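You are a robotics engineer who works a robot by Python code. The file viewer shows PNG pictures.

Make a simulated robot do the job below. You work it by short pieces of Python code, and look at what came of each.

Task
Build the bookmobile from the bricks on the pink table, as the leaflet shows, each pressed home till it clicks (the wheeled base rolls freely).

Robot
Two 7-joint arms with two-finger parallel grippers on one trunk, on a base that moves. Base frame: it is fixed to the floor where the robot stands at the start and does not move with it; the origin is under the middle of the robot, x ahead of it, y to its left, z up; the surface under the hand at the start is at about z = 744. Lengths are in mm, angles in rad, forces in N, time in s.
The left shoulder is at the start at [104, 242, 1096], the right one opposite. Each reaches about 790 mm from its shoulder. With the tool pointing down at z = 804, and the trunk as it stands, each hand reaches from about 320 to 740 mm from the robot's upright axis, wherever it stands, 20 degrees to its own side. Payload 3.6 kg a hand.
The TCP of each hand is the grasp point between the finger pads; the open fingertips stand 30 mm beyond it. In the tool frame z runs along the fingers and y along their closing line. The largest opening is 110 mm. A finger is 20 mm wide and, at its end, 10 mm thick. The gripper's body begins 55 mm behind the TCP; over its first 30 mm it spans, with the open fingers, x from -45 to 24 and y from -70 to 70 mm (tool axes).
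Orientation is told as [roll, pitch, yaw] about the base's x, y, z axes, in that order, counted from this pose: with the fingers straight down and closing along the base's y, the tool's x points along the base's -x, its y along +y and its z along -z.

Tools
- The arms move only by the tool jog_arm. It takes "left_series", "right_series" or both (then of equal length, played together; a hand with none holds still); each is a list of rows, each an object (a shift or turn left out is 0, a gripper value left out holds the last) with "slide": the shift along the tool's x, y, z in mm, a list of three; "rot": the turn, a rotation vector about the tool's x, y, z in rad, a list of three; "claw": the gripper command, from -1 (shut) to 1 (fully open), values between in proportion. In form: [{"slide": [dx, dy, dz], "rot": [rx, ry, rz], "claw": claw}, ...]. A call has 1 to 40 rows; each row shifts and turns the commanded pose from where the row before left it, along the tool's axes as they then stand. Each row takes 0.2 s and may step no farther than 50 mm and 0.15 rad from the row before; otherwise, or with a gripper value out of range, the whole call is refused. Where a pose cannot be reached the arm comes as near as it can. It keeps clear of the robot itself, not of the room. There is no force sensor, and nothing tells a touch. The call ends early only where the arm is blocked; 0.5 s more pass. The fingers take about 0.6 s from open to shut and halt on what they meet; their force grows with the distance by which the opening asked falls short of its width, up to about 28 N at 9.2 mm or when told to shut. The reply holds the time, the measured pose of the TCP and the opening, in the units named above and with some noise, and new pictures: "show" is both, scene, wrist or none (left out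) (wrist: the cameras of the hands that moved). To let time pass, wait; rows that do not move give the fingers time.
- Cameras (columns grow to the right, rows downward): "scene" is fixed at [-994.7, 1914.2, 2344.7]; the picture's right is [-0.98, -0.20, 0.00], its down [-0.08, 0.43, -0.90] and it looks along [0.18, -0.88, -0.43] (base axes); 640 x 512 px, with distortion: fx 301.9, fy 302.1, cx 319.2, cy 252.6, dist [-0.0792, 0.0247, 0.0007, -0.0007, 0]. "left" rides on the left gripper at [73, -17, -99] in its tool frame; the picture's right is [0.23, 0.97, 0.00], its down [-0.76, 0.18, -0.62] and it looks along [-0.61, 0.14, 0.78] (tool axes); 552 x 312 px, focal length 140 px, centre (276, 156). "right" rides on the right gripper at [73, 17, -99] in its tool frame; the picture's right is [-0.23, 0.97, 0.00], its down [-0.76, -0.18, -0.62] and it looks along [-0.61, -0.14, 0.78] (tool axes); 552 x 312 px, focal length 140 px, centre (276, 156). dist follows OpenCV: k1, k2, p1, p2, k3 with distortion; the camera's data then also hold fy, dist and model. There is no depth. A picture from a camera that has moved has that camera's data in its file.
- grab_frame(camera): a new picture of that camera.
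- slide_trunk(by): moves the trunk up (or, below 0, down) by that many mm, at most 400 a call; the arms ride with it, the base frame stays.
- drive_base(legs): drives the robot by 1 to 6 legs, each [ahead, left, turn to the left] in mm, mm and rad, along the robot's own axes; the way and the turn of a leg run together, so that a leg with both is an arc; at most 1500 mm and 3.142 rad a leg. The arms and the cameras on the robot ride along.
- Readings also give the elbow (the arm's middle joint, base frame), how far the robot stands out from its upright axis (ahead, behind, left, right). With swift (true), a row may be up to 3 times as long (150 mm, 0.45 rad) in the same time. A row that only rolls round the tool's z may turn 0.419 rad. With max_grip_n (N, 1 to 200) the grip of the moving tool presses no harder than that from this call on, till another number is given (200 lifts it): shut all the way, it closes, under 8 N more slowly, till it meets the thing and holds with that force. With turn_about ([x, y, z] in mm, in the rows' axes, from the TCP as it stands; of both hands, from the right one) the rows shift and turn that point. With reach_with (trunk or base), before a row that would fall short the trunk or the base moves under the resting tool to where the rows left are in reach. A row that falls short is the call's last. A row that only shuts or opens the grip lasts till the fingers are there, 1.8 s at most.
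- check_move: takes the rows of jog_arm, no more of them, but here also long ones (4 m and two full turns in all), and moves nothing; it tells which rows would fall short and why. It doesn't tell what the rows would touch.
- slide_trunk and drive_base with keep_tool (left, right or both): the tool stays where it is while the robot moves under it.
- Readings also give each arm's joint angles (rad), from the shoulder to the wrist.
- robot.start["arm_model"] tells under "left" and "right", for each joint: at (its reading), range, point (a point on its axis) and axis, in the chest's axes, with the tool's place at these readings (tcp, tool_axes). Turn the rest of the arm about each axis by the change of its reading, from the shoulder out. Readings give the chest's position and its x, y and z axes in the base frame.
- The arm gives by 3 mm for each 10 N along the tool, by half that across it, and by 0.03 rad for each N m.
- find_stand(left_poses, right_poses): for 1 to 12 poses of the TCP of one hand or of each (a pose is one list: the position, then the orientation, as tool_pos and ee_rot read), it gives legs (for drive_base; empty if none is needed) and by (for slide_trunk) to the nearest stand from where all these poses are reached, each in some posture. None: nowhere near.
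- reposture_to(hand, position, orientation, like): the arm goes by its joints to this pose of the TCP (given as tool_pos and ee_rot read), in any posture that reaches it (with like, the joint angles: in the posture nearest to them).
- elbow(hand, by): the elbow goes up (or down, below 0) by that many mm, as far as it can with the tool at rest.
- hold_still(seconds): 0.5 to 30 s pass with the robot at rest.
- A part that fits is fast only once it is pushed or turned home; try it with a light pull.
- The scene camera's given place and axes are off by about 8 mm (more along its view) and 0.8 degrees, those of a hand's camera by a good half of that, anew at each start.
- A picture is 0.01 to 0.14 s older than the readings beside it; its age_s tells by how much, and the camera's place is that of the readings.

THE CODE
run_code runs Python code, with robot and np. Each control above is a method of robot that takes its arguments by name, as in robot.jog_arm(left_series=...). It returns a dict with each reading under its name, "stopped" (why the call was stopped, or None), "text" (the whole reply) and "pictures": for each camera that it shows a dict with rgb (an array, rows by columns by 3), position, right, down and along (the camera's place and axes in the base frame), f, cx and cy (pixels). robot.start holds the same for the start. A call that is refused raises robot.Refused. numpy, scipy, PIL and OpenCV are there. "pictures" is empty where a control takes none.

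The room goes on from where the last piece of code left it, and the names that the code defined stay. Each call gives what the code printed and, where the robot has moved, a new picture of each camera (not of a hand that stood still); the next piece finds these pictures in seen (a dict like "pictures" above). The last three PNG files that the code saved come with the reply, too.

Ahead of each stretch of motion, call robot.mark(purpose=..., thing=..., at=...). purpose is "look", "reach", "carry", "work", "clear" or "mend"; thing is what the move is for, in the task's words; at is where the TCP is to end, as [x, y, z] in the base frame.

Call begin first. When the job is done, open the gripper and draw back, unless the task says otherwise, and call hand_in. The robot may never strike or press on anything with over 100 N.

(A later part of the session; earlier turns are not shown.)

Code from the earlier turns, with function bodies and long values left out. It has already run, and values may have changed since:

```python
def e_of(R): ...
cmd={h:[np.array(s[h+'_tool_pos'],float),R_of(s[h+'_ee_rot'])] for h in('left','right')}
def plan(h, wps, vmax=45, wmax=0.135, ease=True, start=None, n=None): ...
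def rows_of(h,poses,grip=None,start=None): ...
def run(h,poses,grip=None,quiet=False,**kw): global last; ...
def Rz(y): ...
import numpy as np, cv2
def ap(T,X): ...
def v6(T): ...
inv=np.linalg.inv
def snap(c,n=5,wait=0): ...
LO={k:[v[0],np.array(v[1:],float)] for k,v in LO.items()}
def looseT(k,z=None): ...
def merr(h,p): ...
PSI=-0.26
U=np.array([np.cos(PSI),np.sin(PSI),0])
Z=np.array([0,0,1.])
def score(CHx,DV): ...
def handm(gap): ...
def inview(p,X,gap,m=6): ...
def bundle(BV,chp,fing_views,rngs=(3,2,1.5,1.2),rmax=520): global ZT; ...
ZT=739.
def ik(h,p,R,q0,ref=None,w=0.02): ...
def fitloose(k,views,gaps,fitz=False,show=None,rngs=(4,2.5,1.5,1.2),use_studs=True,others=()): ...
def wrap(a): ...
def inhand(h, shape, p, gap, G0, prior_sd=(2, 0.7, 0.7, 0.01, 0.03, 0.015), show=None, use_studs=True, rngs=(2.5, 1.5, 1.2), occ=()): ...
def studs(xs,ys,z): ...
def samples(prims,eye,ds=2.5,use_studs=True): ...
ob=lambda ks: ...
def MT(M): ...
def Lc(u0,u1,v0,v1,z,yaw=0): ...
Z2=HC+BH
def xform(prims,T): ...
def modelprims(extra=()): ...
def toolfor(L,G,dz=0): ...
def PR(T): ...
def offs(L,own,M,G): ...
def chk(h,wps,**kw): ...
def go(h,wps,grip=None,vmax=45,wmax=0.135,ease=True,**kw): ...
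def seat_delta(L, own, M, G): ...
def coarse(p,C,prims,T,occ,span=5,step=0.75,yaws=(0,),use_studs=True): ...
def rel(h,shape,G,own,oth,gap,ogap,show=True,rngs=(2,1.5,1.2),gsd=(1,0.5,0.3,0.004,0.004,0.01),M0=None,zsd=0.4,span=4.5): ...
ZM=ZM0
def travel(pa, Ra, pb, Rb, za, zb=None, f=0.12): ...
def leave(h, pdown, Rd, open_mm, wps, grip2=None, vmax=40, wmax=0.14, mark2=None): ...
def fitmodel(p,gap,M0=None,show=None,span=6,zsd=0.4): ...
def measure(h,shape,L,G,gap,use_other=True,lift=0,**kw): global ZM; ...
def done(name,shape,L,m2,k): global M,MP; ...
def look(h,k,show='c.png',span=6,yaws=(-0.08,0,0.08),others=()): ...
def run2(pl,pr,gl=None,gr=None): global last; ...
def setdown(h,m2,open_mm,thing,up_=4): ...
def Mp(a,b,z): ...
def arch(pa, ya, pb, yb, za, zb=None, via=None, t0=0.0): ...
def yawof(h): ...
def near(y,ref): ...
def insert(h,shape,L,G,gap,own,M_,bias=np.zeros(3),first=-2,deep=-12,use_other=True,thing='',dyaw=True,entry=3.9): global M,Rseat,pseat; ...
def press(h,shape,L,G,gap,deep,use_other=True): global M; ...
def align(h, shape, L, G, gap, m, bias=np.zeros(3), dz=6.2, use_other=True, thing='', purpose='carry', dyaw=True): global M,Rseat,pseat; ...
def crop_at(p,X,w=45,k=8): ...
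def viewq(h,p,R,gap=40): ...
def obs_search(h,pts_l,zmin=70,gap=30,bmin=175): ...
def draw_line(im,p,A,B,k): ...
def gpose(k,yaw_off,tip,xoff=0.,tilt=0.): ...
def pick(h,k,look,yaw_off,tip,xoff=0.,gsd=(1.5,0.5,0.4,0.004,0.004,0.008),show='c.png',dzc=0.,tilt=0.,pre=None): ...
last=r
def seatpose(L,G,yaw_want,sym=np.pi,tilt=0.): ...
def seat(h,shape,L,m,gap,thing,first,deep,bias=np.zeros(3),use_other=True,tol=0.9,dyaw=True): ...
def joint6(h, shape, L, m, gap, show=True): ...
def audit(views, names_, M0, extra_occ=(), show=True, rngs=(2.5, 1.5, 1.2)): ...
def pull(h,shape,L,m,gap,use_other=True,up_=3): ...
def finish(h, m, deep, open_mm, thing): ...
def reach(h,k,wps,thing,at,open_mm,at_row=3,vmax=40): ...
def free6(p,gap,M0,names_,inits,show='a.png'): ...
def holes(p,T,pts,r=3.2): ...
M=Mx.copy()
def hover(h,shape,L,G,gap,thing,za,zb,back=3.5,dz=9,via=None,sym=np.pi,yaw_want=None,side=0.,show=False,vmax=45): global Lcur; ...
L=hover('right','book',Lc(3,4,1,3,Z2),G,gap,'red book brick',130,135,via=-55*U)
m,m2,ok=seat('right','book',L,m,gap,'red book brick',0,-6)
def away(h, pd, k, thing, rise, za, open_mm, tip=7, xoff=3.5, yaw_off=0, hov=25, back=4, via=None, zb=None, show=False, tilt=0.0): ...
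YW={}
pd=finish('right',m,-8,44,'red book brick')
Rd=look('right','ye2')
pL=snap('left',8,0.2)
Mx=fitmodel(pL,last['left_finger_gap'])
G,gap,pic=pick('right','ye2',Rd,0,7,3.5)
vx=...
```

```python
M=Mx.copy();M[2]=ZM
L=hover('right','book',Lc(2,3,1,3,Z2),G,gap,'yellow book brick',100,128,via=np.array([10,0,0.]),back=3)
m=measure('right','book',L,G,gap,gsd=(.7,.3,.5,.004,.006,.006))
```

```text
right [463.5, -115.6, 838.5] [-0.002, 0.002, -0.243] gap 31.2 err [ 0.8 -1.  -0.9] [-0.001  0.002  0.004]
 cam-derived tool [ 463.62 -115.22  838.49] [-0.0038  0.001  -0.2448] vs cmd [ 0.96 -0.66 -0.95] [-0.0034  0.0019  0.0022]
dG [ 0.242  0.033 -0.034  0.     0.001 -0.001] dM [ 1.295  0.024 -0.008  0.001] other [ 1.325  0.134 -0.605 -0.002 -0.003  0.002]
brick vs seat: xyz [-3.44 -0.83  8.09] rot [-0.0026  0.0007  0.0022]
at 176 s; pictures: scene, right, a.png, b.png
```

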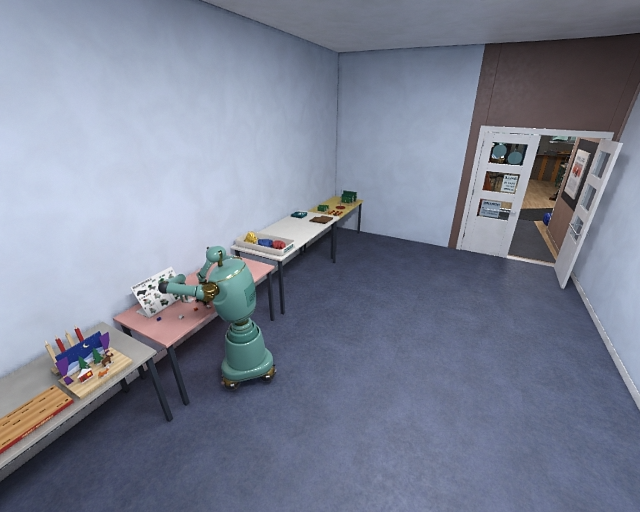

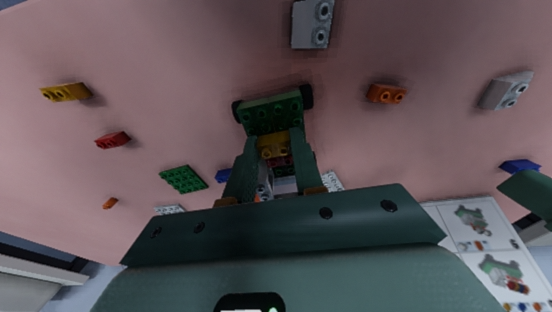

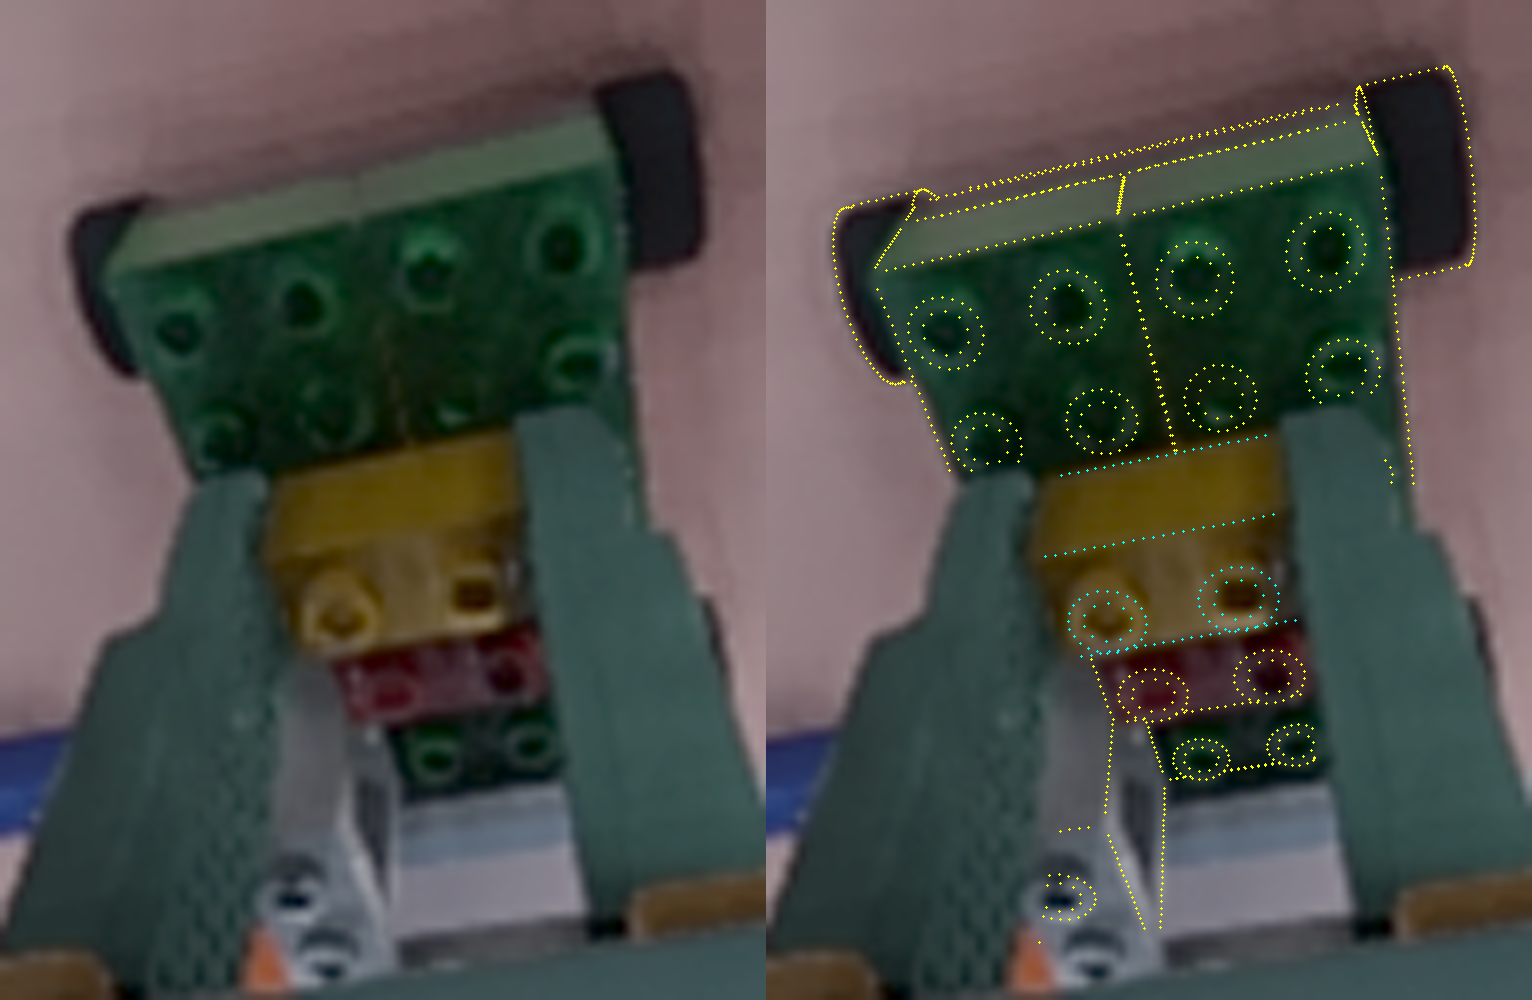

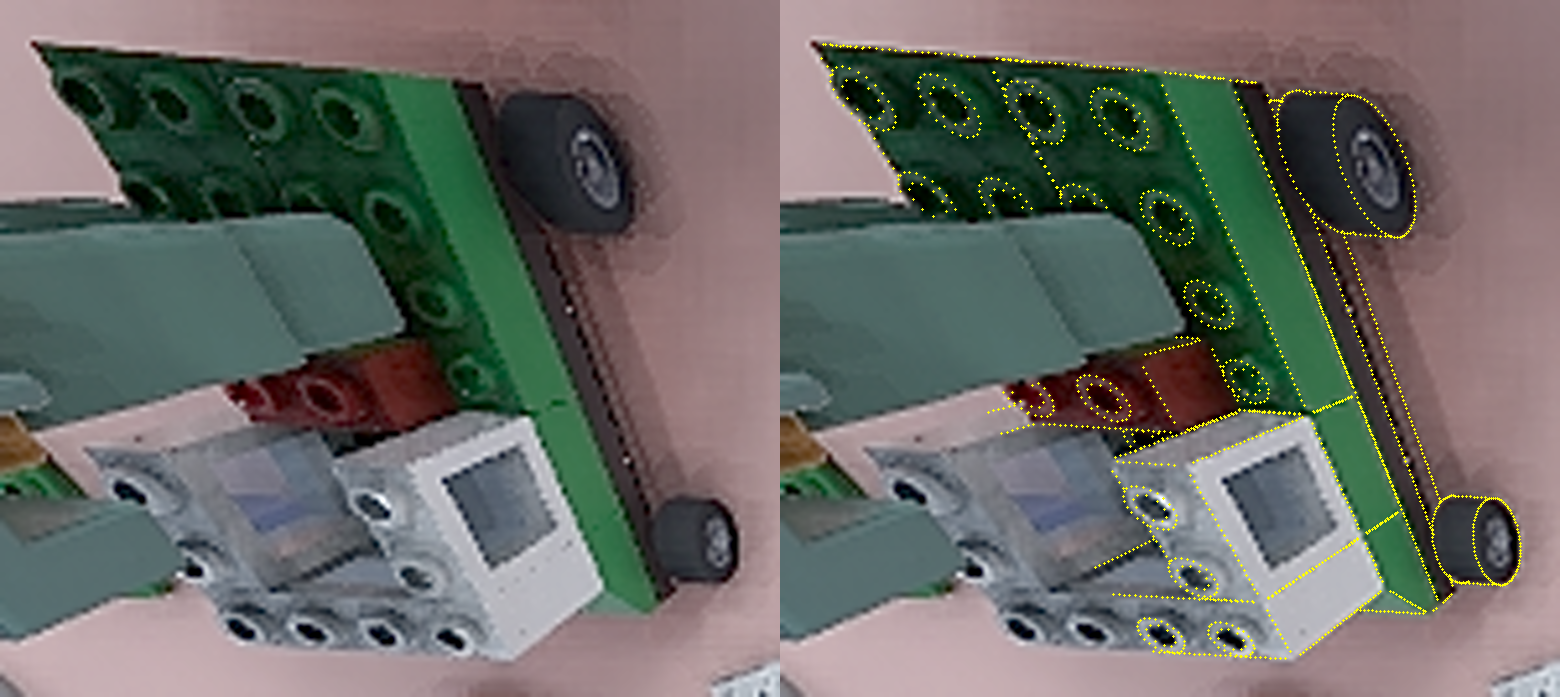

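```python
m,m2,ok=seat('right','book',L,m,gap,'yellow book brick',0,-7,bias=0.3*U)
```

```text
cam-derived tool [ 467.   -114.63  837.92] [-0.0019 -0.0012 -0.2439] vs cmd [ 0.51  0.03 -0.23] [-0.0021 -0.0007  0.0052]
dG [ 0.072  0.025 -0.054  0.     0.    -0.   ] dM [-0.063  0.329  0.042  0.001] other [ 1.35   0.221 -0.713 -0.003 -0.002  0.003]
brick vs seat: xyz [-0.16  0.38  7.53] rot [-0.001  -0.0011  0.0024]
 cam-derived tool [ 468.57 -115.26  831.44] [-0.0012 -0.0002 -0.2456] vs cmd [ 1.87 -0.15  0.81] [-0.0012  0.0001  0.0035]
dG [ 0.14   0.03  -0.169  0.001  0.    -0.   ] dM [ 0.824 -0.265 -0.273 -0.001] other [ 2.332  0.048 -0.867 -0.003 -0.003  0.002]
brick vs seat: xyz [0.47 0.24 1.53] rot [-0.0009  0.0001  0.0018]
force 2.7
 cam-derived tool [ 468.39 -115.19  829.49] [ 0.0017 -0.0003 -0.2443] vs cmd [ 1.69 -0.09  5.87] [ 0.0016 -0.0007  0.0047]
dG [ 0.051  0.015  0.127  0.    -0.    -0.   ] dM [-0.127  0.187 -0.377  0.002] other [ 1.314  0.753 -0.644 -0.002 -0.004  0.001]
brick vs seat: xyz [ 0.54  0.25 -0.61] rot [ 0.0025 -0.0004  0.001 ]
force 19.6
 cam-derived tool [ 467.16 -113.53  832.03] [-0.0022  0.0002 -0.2439] vs cmd [ 0.47  1.57 -1.6 ] [-0.0021  0.0007  0.0051]
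dG [ 0.057  0.018  0.141  0.    -0.     0.   ] dM [-1.438  2.022  0.183  0.013] other [ 1.01   1.72  -0.666  0.    -0.013 -0.003]
brick vs seat: xyz [ 0.82  0.12 -0.75] rot [-0.0014 -0.     -0.012 ]
model [ 0.323 -0.2   -1.365 -0.002  0.026 -0.004] joint [ 0.011  0.008  0.328 -0.005 -0.005  0.   ] other [ 1.548  2.012 -1.231 -0.003 -0.005  0.005]
pull: hand rose by 2.54 model by 2.66 holds
at 179 s; pictures: scene, right, a.png, b.png
```

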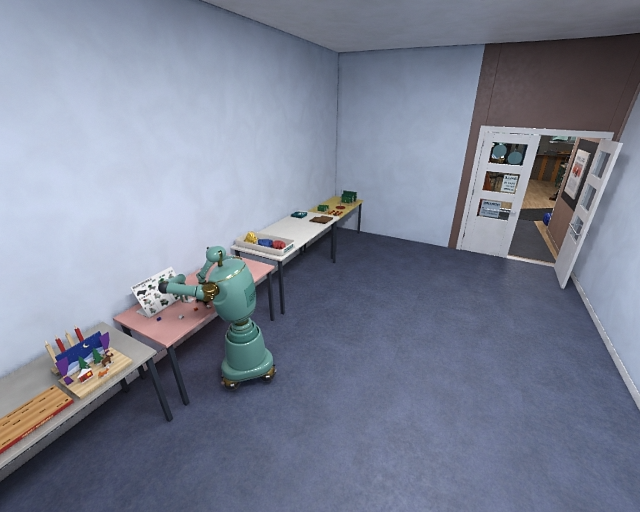

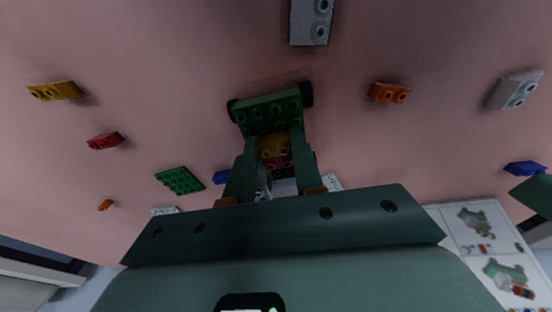

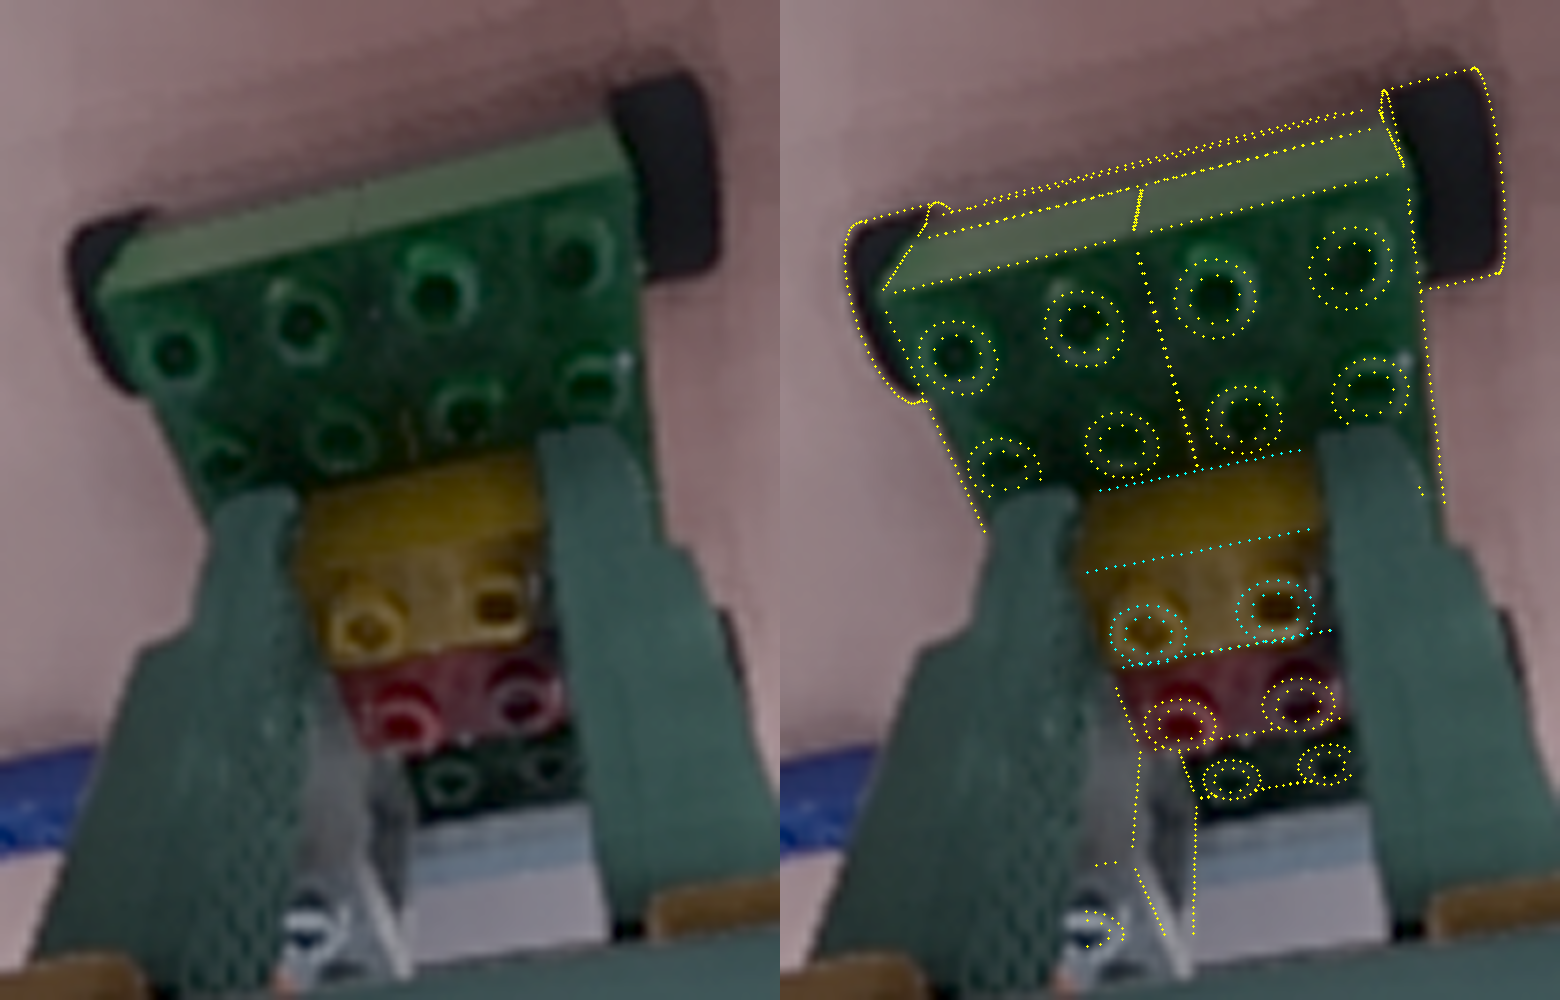

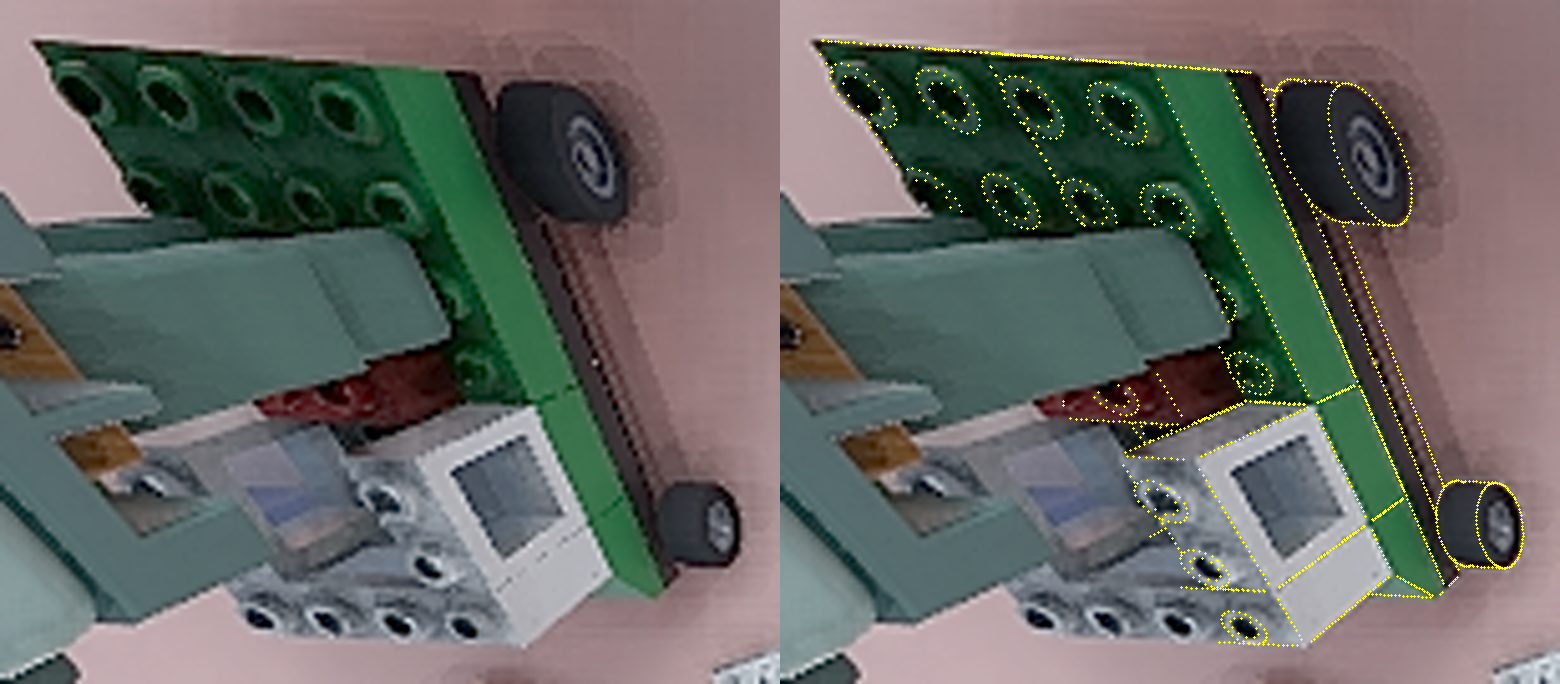

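```python
def risep(h,pd,rise,back):
    R0=cmd[h][1];Um=MT(M)[:3,0];n=int(np.ceil(rise/22))+1
    fr=np.array([0.15,0.55,1]) if n<=3 else np.r_[0.12,np.linspace(0.12,1,n)[1:]]
    return [(pd+f*rise*Z-min(1,2.5*f)*back*Um,R0) for f in fr]
def hoverp(h,k,tip=7,xoff=3.5,yaw_off=0,hov=25,za=None,zb=95,via=None,start=None,ya=None):
    p1,R1=start or cmd[h];pg,Rg=gpose(k,yaw_off,tip,xoff);pb=pg+hov*Z;yb=LO[k][1][2]+yaw_off
    ya=e_of(R1)[2] if ya is None else ya
    w=arch(p1,ya,pb,yb,p1[2]+2 if za is None else ZT+za,ZT+zb,via=via)[1:]
    return plan(h,w,42,0.135,start=(p1,R1)),pg
def ck(h,poses):
    t=robot.check_move(**{h+'_series':rows_of(h,poses)})['text'];ok='every row is in reach' in t
    if not ok: print(t[:260])
    return ok
pd=finish('right',m,-8,44,'yellow book brick')
done('Y2','book',L,m2,'ye2')
pr=risep('right',pd,46,3)
pRo=Mp(20,-190,145);RRo=Rz(PSI+0.15)
pr+=plan('right',[(Mp(-22,-50,146),Rz(PSI+0.04)),(pRo,RRo)],start=pr[-1])
pl,pg=hoverp('left','blue1')
for p,R in pr: print(ap(inv(MT(M)),p).round(1),round(e_of(R)[2],2))
print(ck('right',pr),ck('left',pl),len(pr),len(pl))
```

```text
[-27.5  -0.9  93.4] -0.25
[-29.6  -0.9 106.9] -0.25
[-29.6  -0.9 120.4] -0.25
[-29.6  -0.9 133.9] -0.25
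[-27.5 -17.7 138.2] -0.24
[-22.4 -53.4 146.2] -0.22
[-11.1 -95.6 145.9] -0.18
[   0.1 -137.8  145.6] -0.15
[   9.7 -173.7  145.4] -0.12
[  14.2 -190.5  145.3] -0.11
True True 10 8
at 182 s; pictures: scene, right
```

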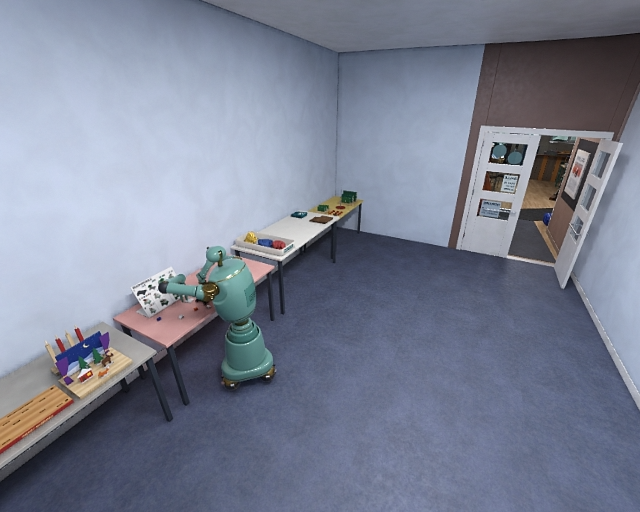

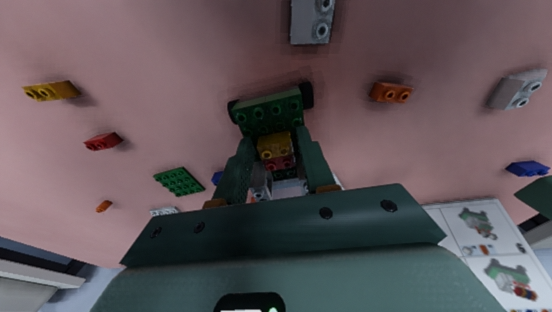

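```python
robot.mark(purpose='reach',thing='blue book brick',at=pg.tolist())
run2(pl,pr,{2:50},None)
pR=snap('right',8,1.0);merr('right',pR)
Mx=fitmodel(pR,last['right_finger_gap'])
x=audit([(pR,last['right_finger_gap'])],['W1','W2','R3','Y2'],Mx)
Ld=look('left','blue1');print(LO['blue1'])
```

```text
left [721.8, 216.7, 807.1] [0.002, -0.004, -0.312] gap 50.0 err [-0.   1.9  3. ] [ 0.001 -0.004  0.001]
right [464.0, -308.9, 886.4] [0.006, 0.007, -0.108] gap 44.2 err [ 0.7  0.1 -0.7] [0.007 0.006 0.002]
 cam-derived tool [ 464.76 -309.5   887.  ] [ 0.0033  0.0076 -0.107 ] vs cmd [ 1.46 -0.5  -0.06] [0.0041 0.0072 0.003 ]
model [ 492.989 -121.02   740.928   -0.233]
W1 [ 0.028  0.005  0.563 -0.01   0.003  0.   ]
W2 [-0.057  0.007 -0.051 -0.009  0.003  0.   ]
R3 [ 0.033 -0.017 -0.032 -0.006 -0.004  0.   ]
Y2 [-0.102  0.015  0.112 -0.005 -0.001  0.001]
 cam-derived tool [720.64 216.19 804.32] [ 0.0008 -0.0055 -0.3106] vs cmd [-1.18  1.37  0.26] [-0.0009 -0.0055  0.0024]
fit [725.062, 212.325, -0.319, 742.06] 
 sd [0.18, 0.173, 0.019, 0.01] 
 n,med [(128, 0.21)]
['book', array([725.0617, 212.3251,  -0.3192])]
at 184 s; pictures: scene, right, left, a.png, c.png
```

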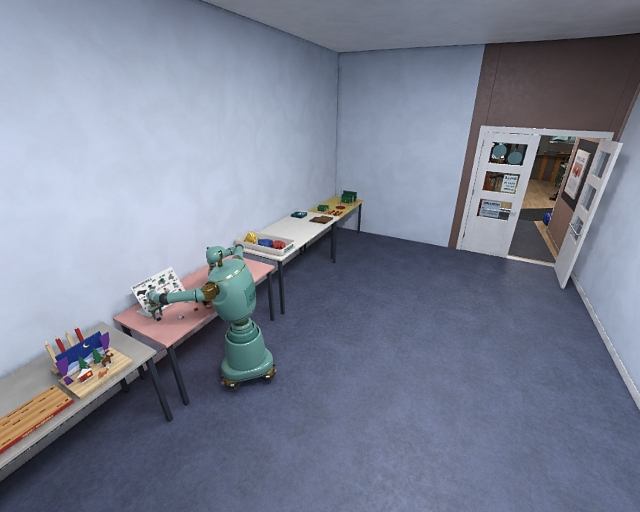

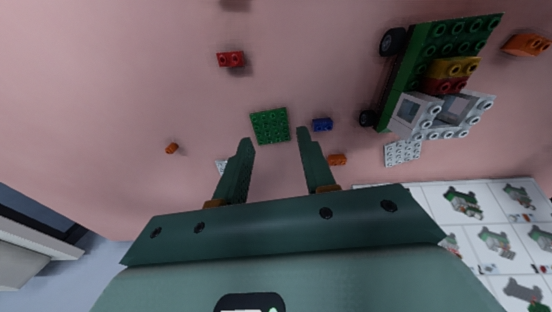

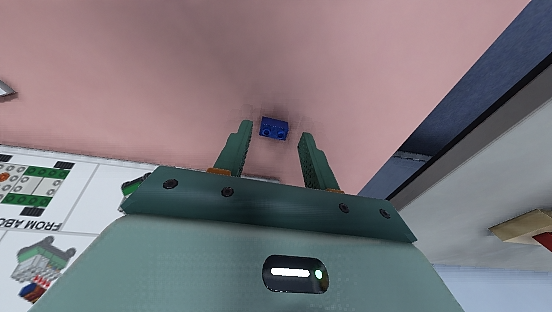

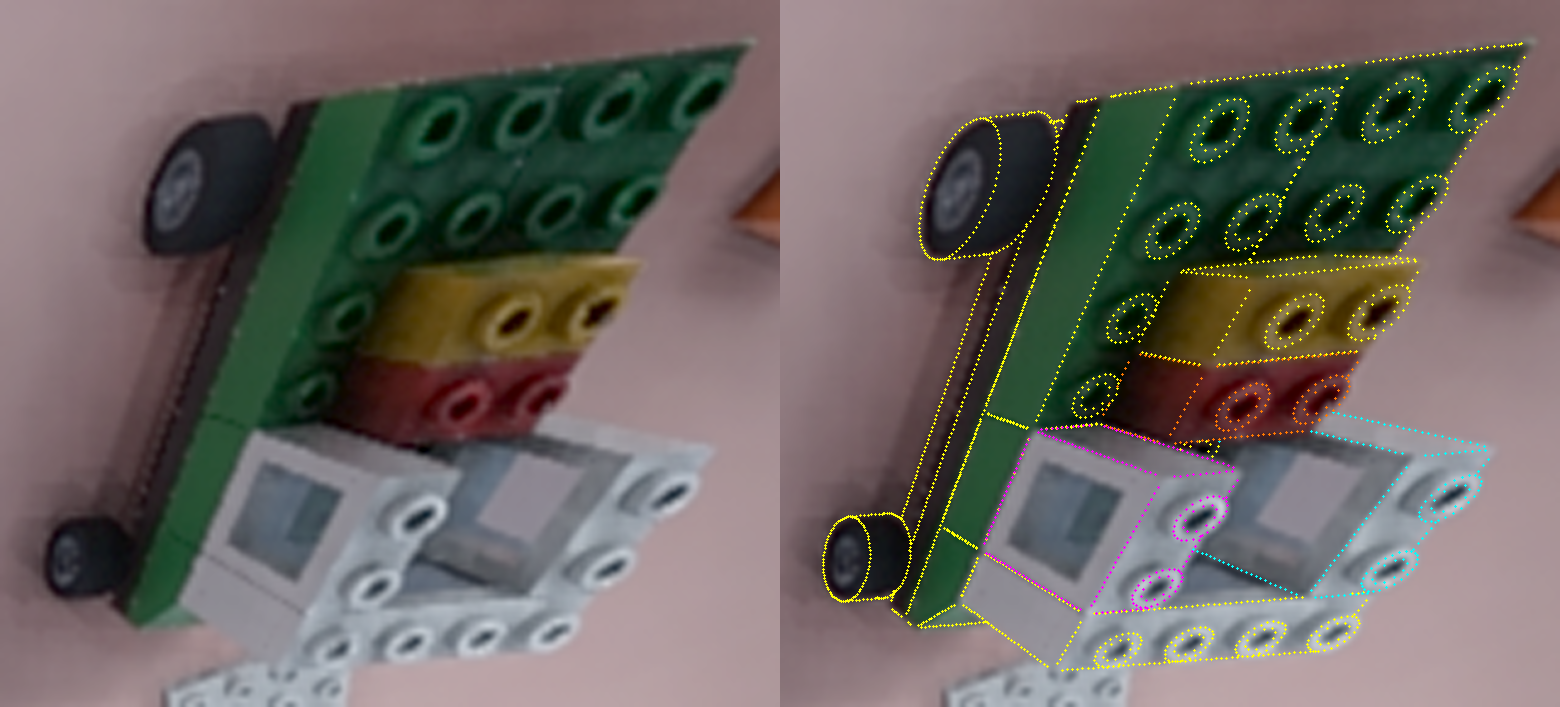

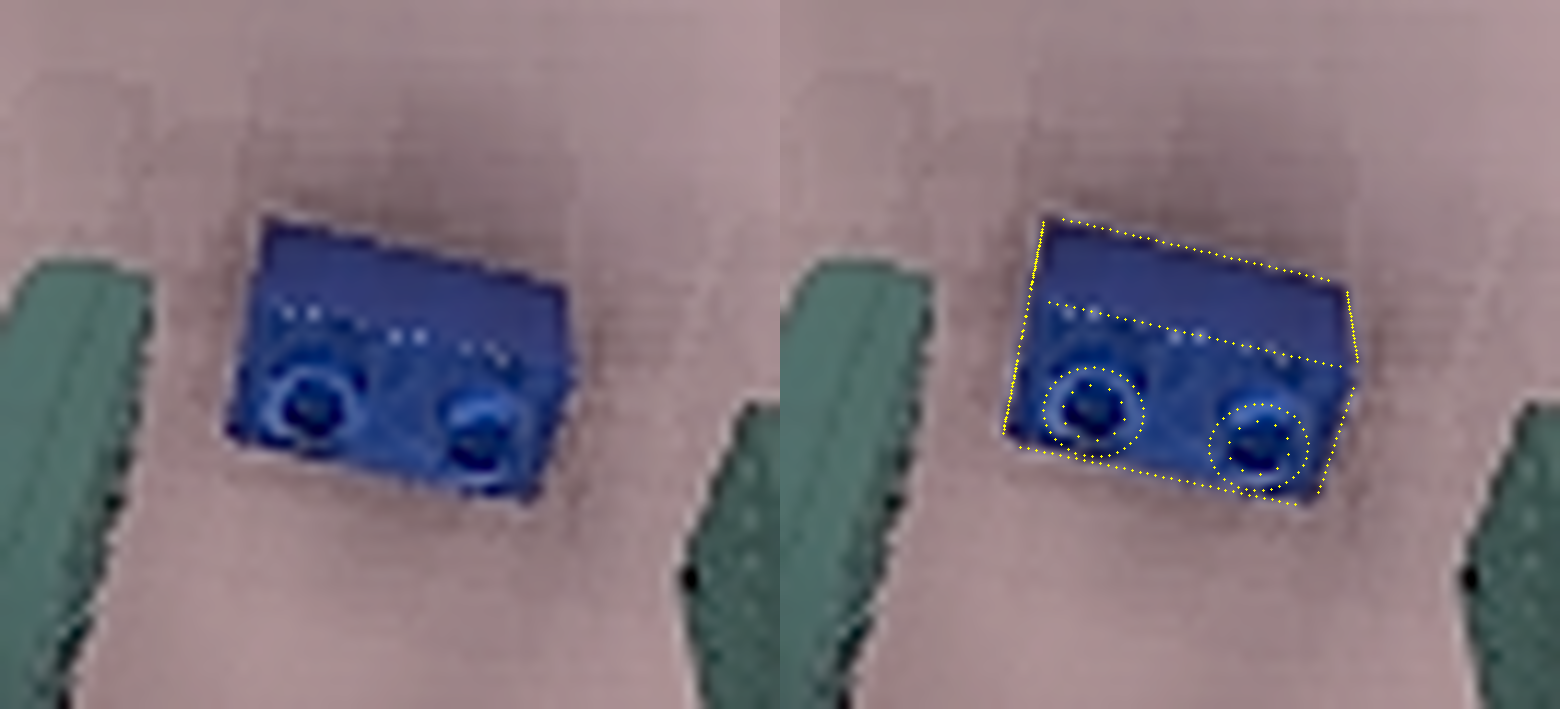

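```python
M=Mx.copy();M[2]=ZM
G,gap,pic=pick('left','blue1',Ld,0,7,3.5)
print(gap,v6(G))
hover('left','book',Lc(1,2,1,3,Z2),G,gap,'blue book brick',110,135,via=-25*U,show=True)
```

```text
left [722.2, 213.6, 780.7] [-0.001, -0.001, -0.322] gap 30.7 err [-0.4  1.2  1.6] [-0.001 -0.001 -0.003]
 cam-derived tool [720.87 211.61 779.81] [-0.0006 -0.0017 -0.3207] vs cmd [-1.75 -0.79  0.75] [-0.0011 -0.0014 -0.0015]
fit [-0.933, 0.006, 0.006, 0.0, 0.001, -0.0] 
 sd [0.27, 0.367, 0.382, 0.004, 0.004, 0.007] 
 n,med [(84, 0.2)]
in hand [-4.52  0.01 37.76]
30.7 [-4.5222  0.0059 37.7625 -0.0005 -3.1402  0.0004]
[146.5 377.4  53.8] -0.32
[146.5 377.4  89. ] -0.32
[129.1 354.4 110.8] -0.31
[104.9 320.9 113.2] -0.31
[ 81.7 286.7 115.7] -0.3
[ 59.5 251.9 118.2] -0.29
[ 39.  216.  120.8] -0.28
[ 19.6 179.5 123.5] -0.27
[  1.9 142.2 126.2] -0.27
[-14.  104.1 128.9] -0.26
[-28.5  65.4 131.7] -0.25
[-38.9  31.9 134.1] -0.24
[-41.1  25.  134.6] -0.24
[-45.2  10.9 131.4] -0.24
[-48.   -0.  121.2] -0.23
[-48.   -0.  105.2] -0.23
[-48.  -0.  98.] -0.23
at 186 s; pictures: scene, left, c.png
```

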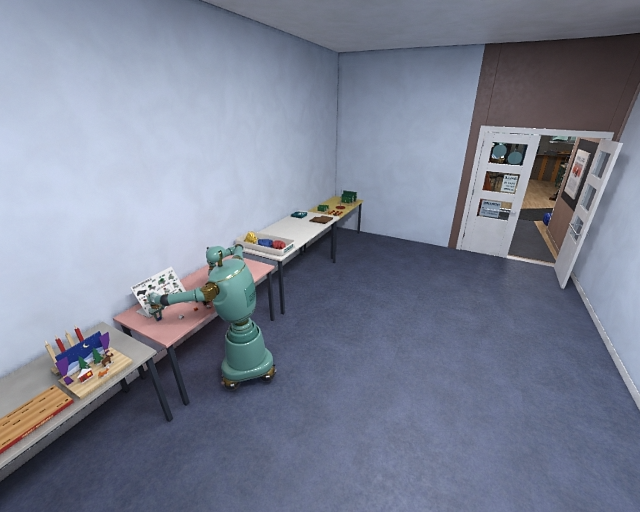

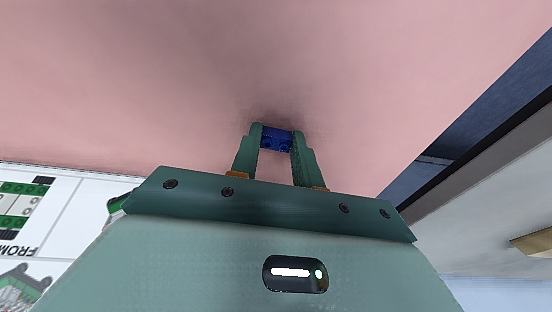

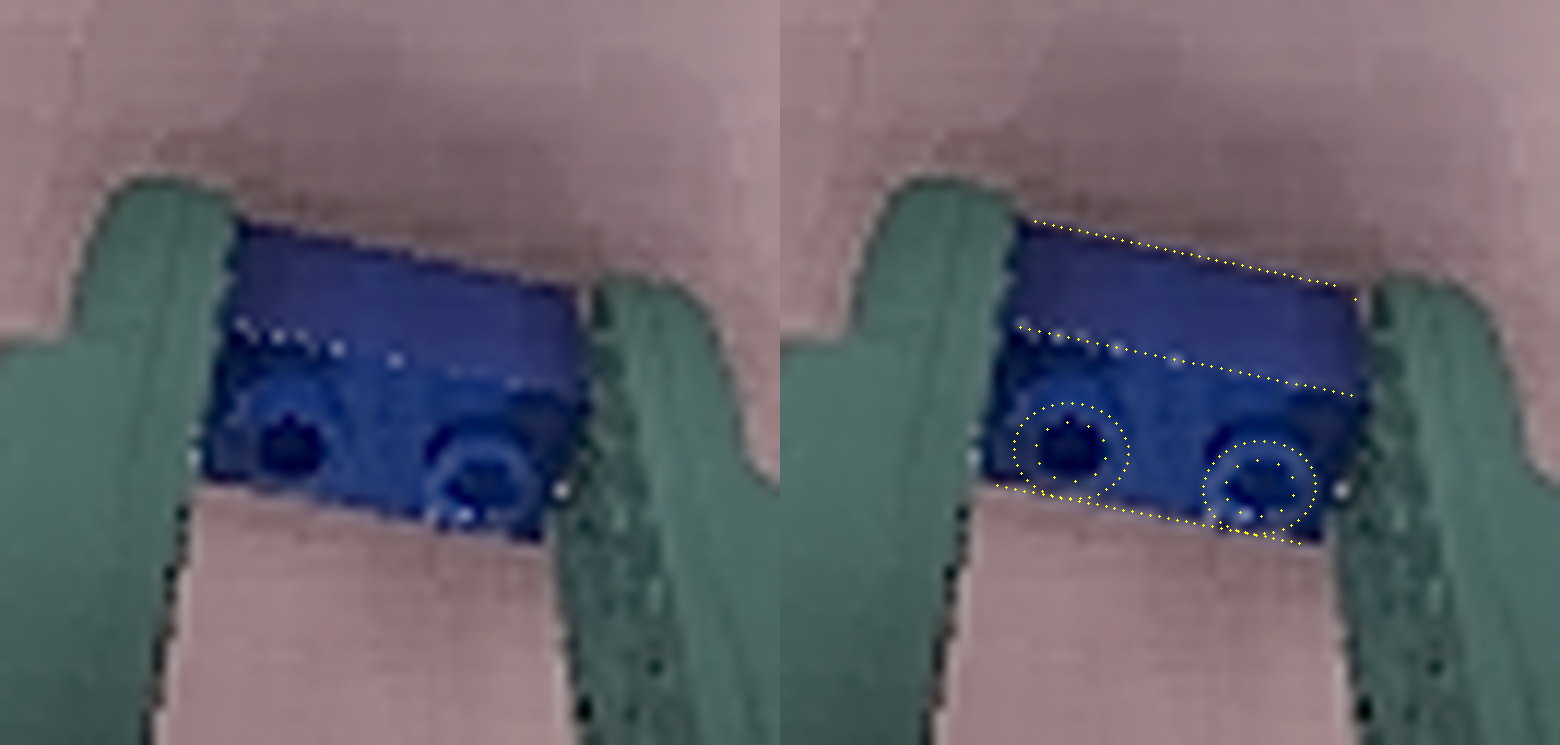

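```python
L=hover('left','book',Lc(1,2,1,3,Z2),G,gap,'blue book brick',110,135,via=-25*U,back=3)
m=measure('left','book',L,G,gap,gsd=(.7,.3,.5,.004,.006,.006))
```

```text
left [446.6, -110.5, 840.7] [0.0, -0.002, -0.232] gap 30.7 err [-0.1 -0.4  0.9] [-0.    -0.002  0.001]
 cam-derived tool [ 445.83 -110.22  839.84] [-0.0004 -0.0019 -0.2332] vs cmd [-0.92 -0.16  0.07] [-0.0009 -0.0018 -0.0001]
dG [ 0.016  0.03  -0.104  0.     0.001 -0.   ] dM [ 0.143  0.18   0.146 -0.002] other [ 0.536  0.137  1.39   0.002 -0.002  0.001]
brick vs seat: xyz [-3.9  -0.65  9.04] rot [-0.0003  0.0002  0.0019]
at 190 s; pictures: scene, left, a.png, b.png
```

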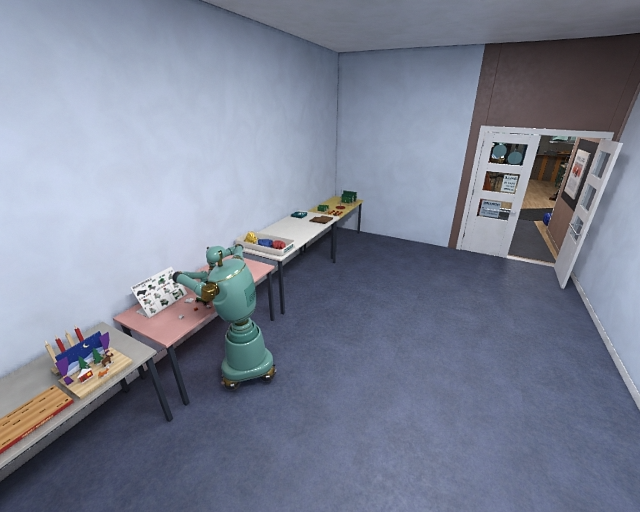

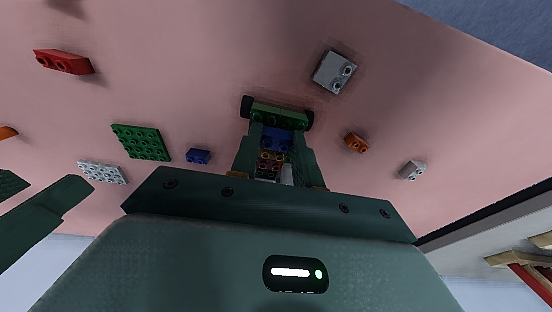

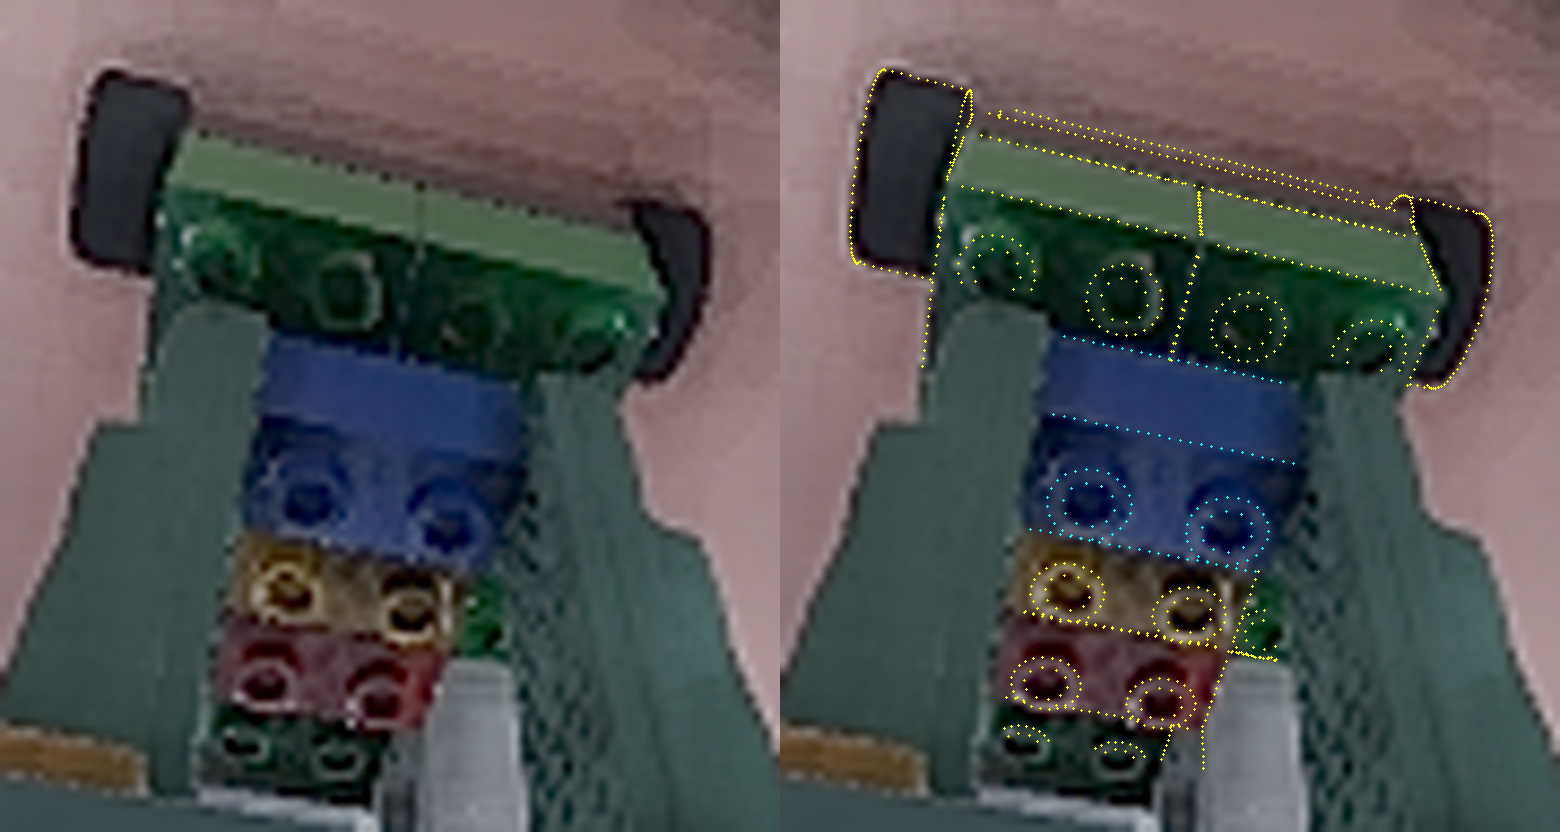

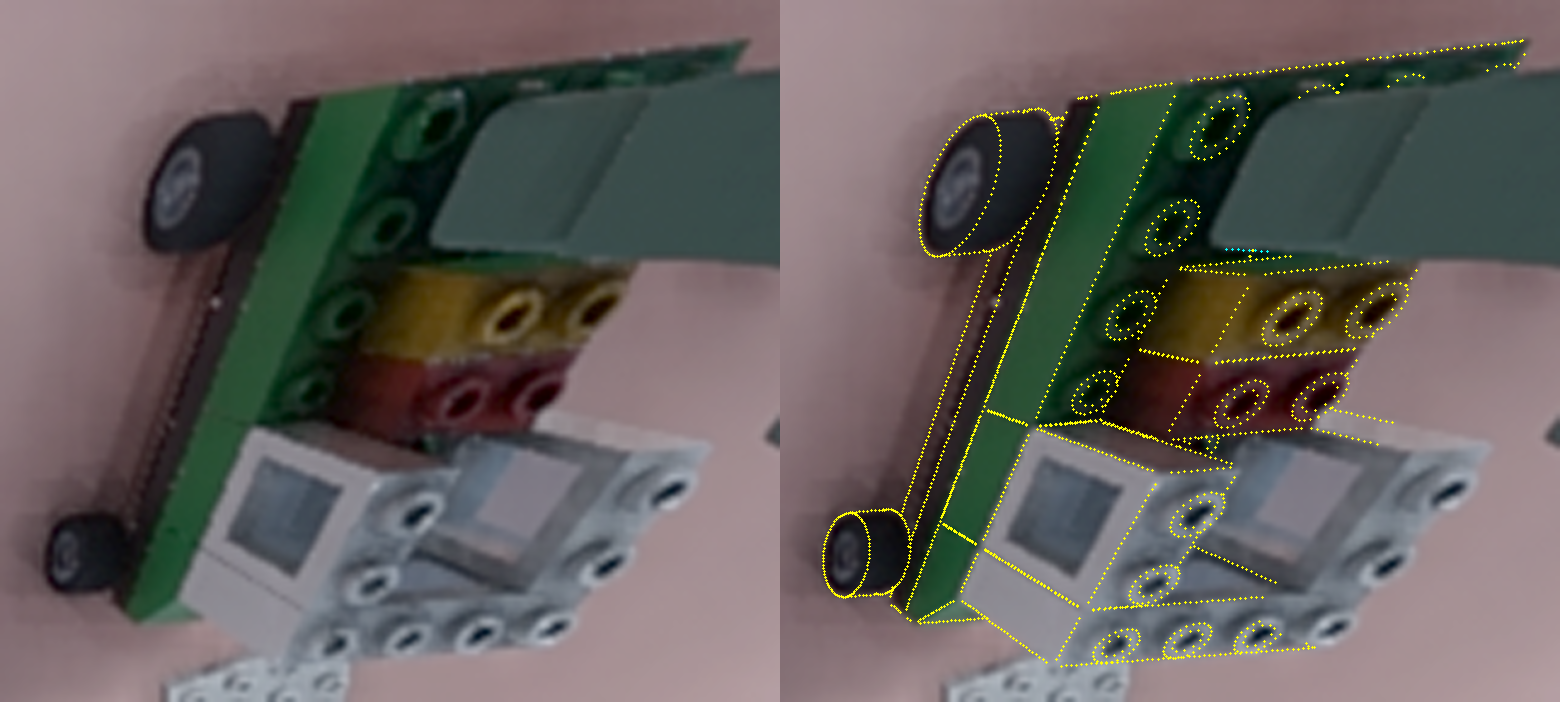

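```python
m,m2,ok=seat('left','book',L,m,gap,'blue book brick',0,-7,bias=0.2*U)
```

```text
cam-derived tool [ 451.03 -110.84  837.14] [-0.0006 -0.002  -0.2319] vs cmd [ 0.14 -0.46 -0.39] [-0.0011 -0.0018  0.0031]
dG [ 0.055  0.017  0.004  0.     0.    -0.   ] dM [ 0.082 -1.176 -0.007  0.   ] other [ 0.403 -1.058  1.196  0.001 -0.001  0.002]
brick vs seat: xyz [0.89 1.11 6.49] rot [-0.0005  0.0007  0.0029]
 cam-derived tool [ 449.7  -110.01  833.26] [ 0.0004 -0.0035 -0.2324] vs cmd [-0.17  1.26  2.23] [-0.0004 -0.0035  0.0026]
dG [-0.001  0.017 -0.013  0.     0.001 -0.   ] dM [-0.464  1.774  0.376  0.003] other [ 0.792  0.886  1.487  0.001 -0.001  0.001]
brick vs seat: xyz [0.32 0.14 2.25] rot [ 0.0003 -0.0001  0.    ]
force 7.4
 cam-derived tool [ 449.8  -112.55  831.14] [-0.0009 -0.0048 -0.2322] vs cmd [-0.07 -1.28  7.1 ] [-0.002  -0.0045  0.0028]
dG [-0.192  0.018  0.211  0.    -0.    -0.   ] dM [ 0.203 -2.574  0.632 -0.   ] other [ 0.865 -1.818  0.916  0.001 -0.001  0.002]
brick vs seat: xyz [ 0.45  0.11 -0.34] rot [-0.0009 -0.0022  0.0002]
force 23.7
 cam-derived tool [ 449.77 -110.27  833.87] [ 0.0009 -0.0021 -0.2329] vs cmd [-0.09  1.   -0.17] [ 0.0004 -0.0022  0.0021]
dG [-0.057  0.012  0.013  0.     0.    -0.   ] dM [-0.518  2.167  1.574 -0.004] other [-0.35   0.491  2.434 -0.004 -0.009  0.004]
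brick vs seat: xyz [ 0.67  0.21 -0.47] rot [0.0008 0.0008 0.0039]
model [-0.     0.242 -1.    -0.005  0.028  0.004] joint [ 0.008 -0.005 -0.129 -0.002 -0.007  0.   ] other [-0.529 -0.542  3.193  0.005 -0.003 -0.003]
pull: hand rose by 2.73 model by 3.04 holds
at 194 s; pictures: scene, left, a.png, b.png
```

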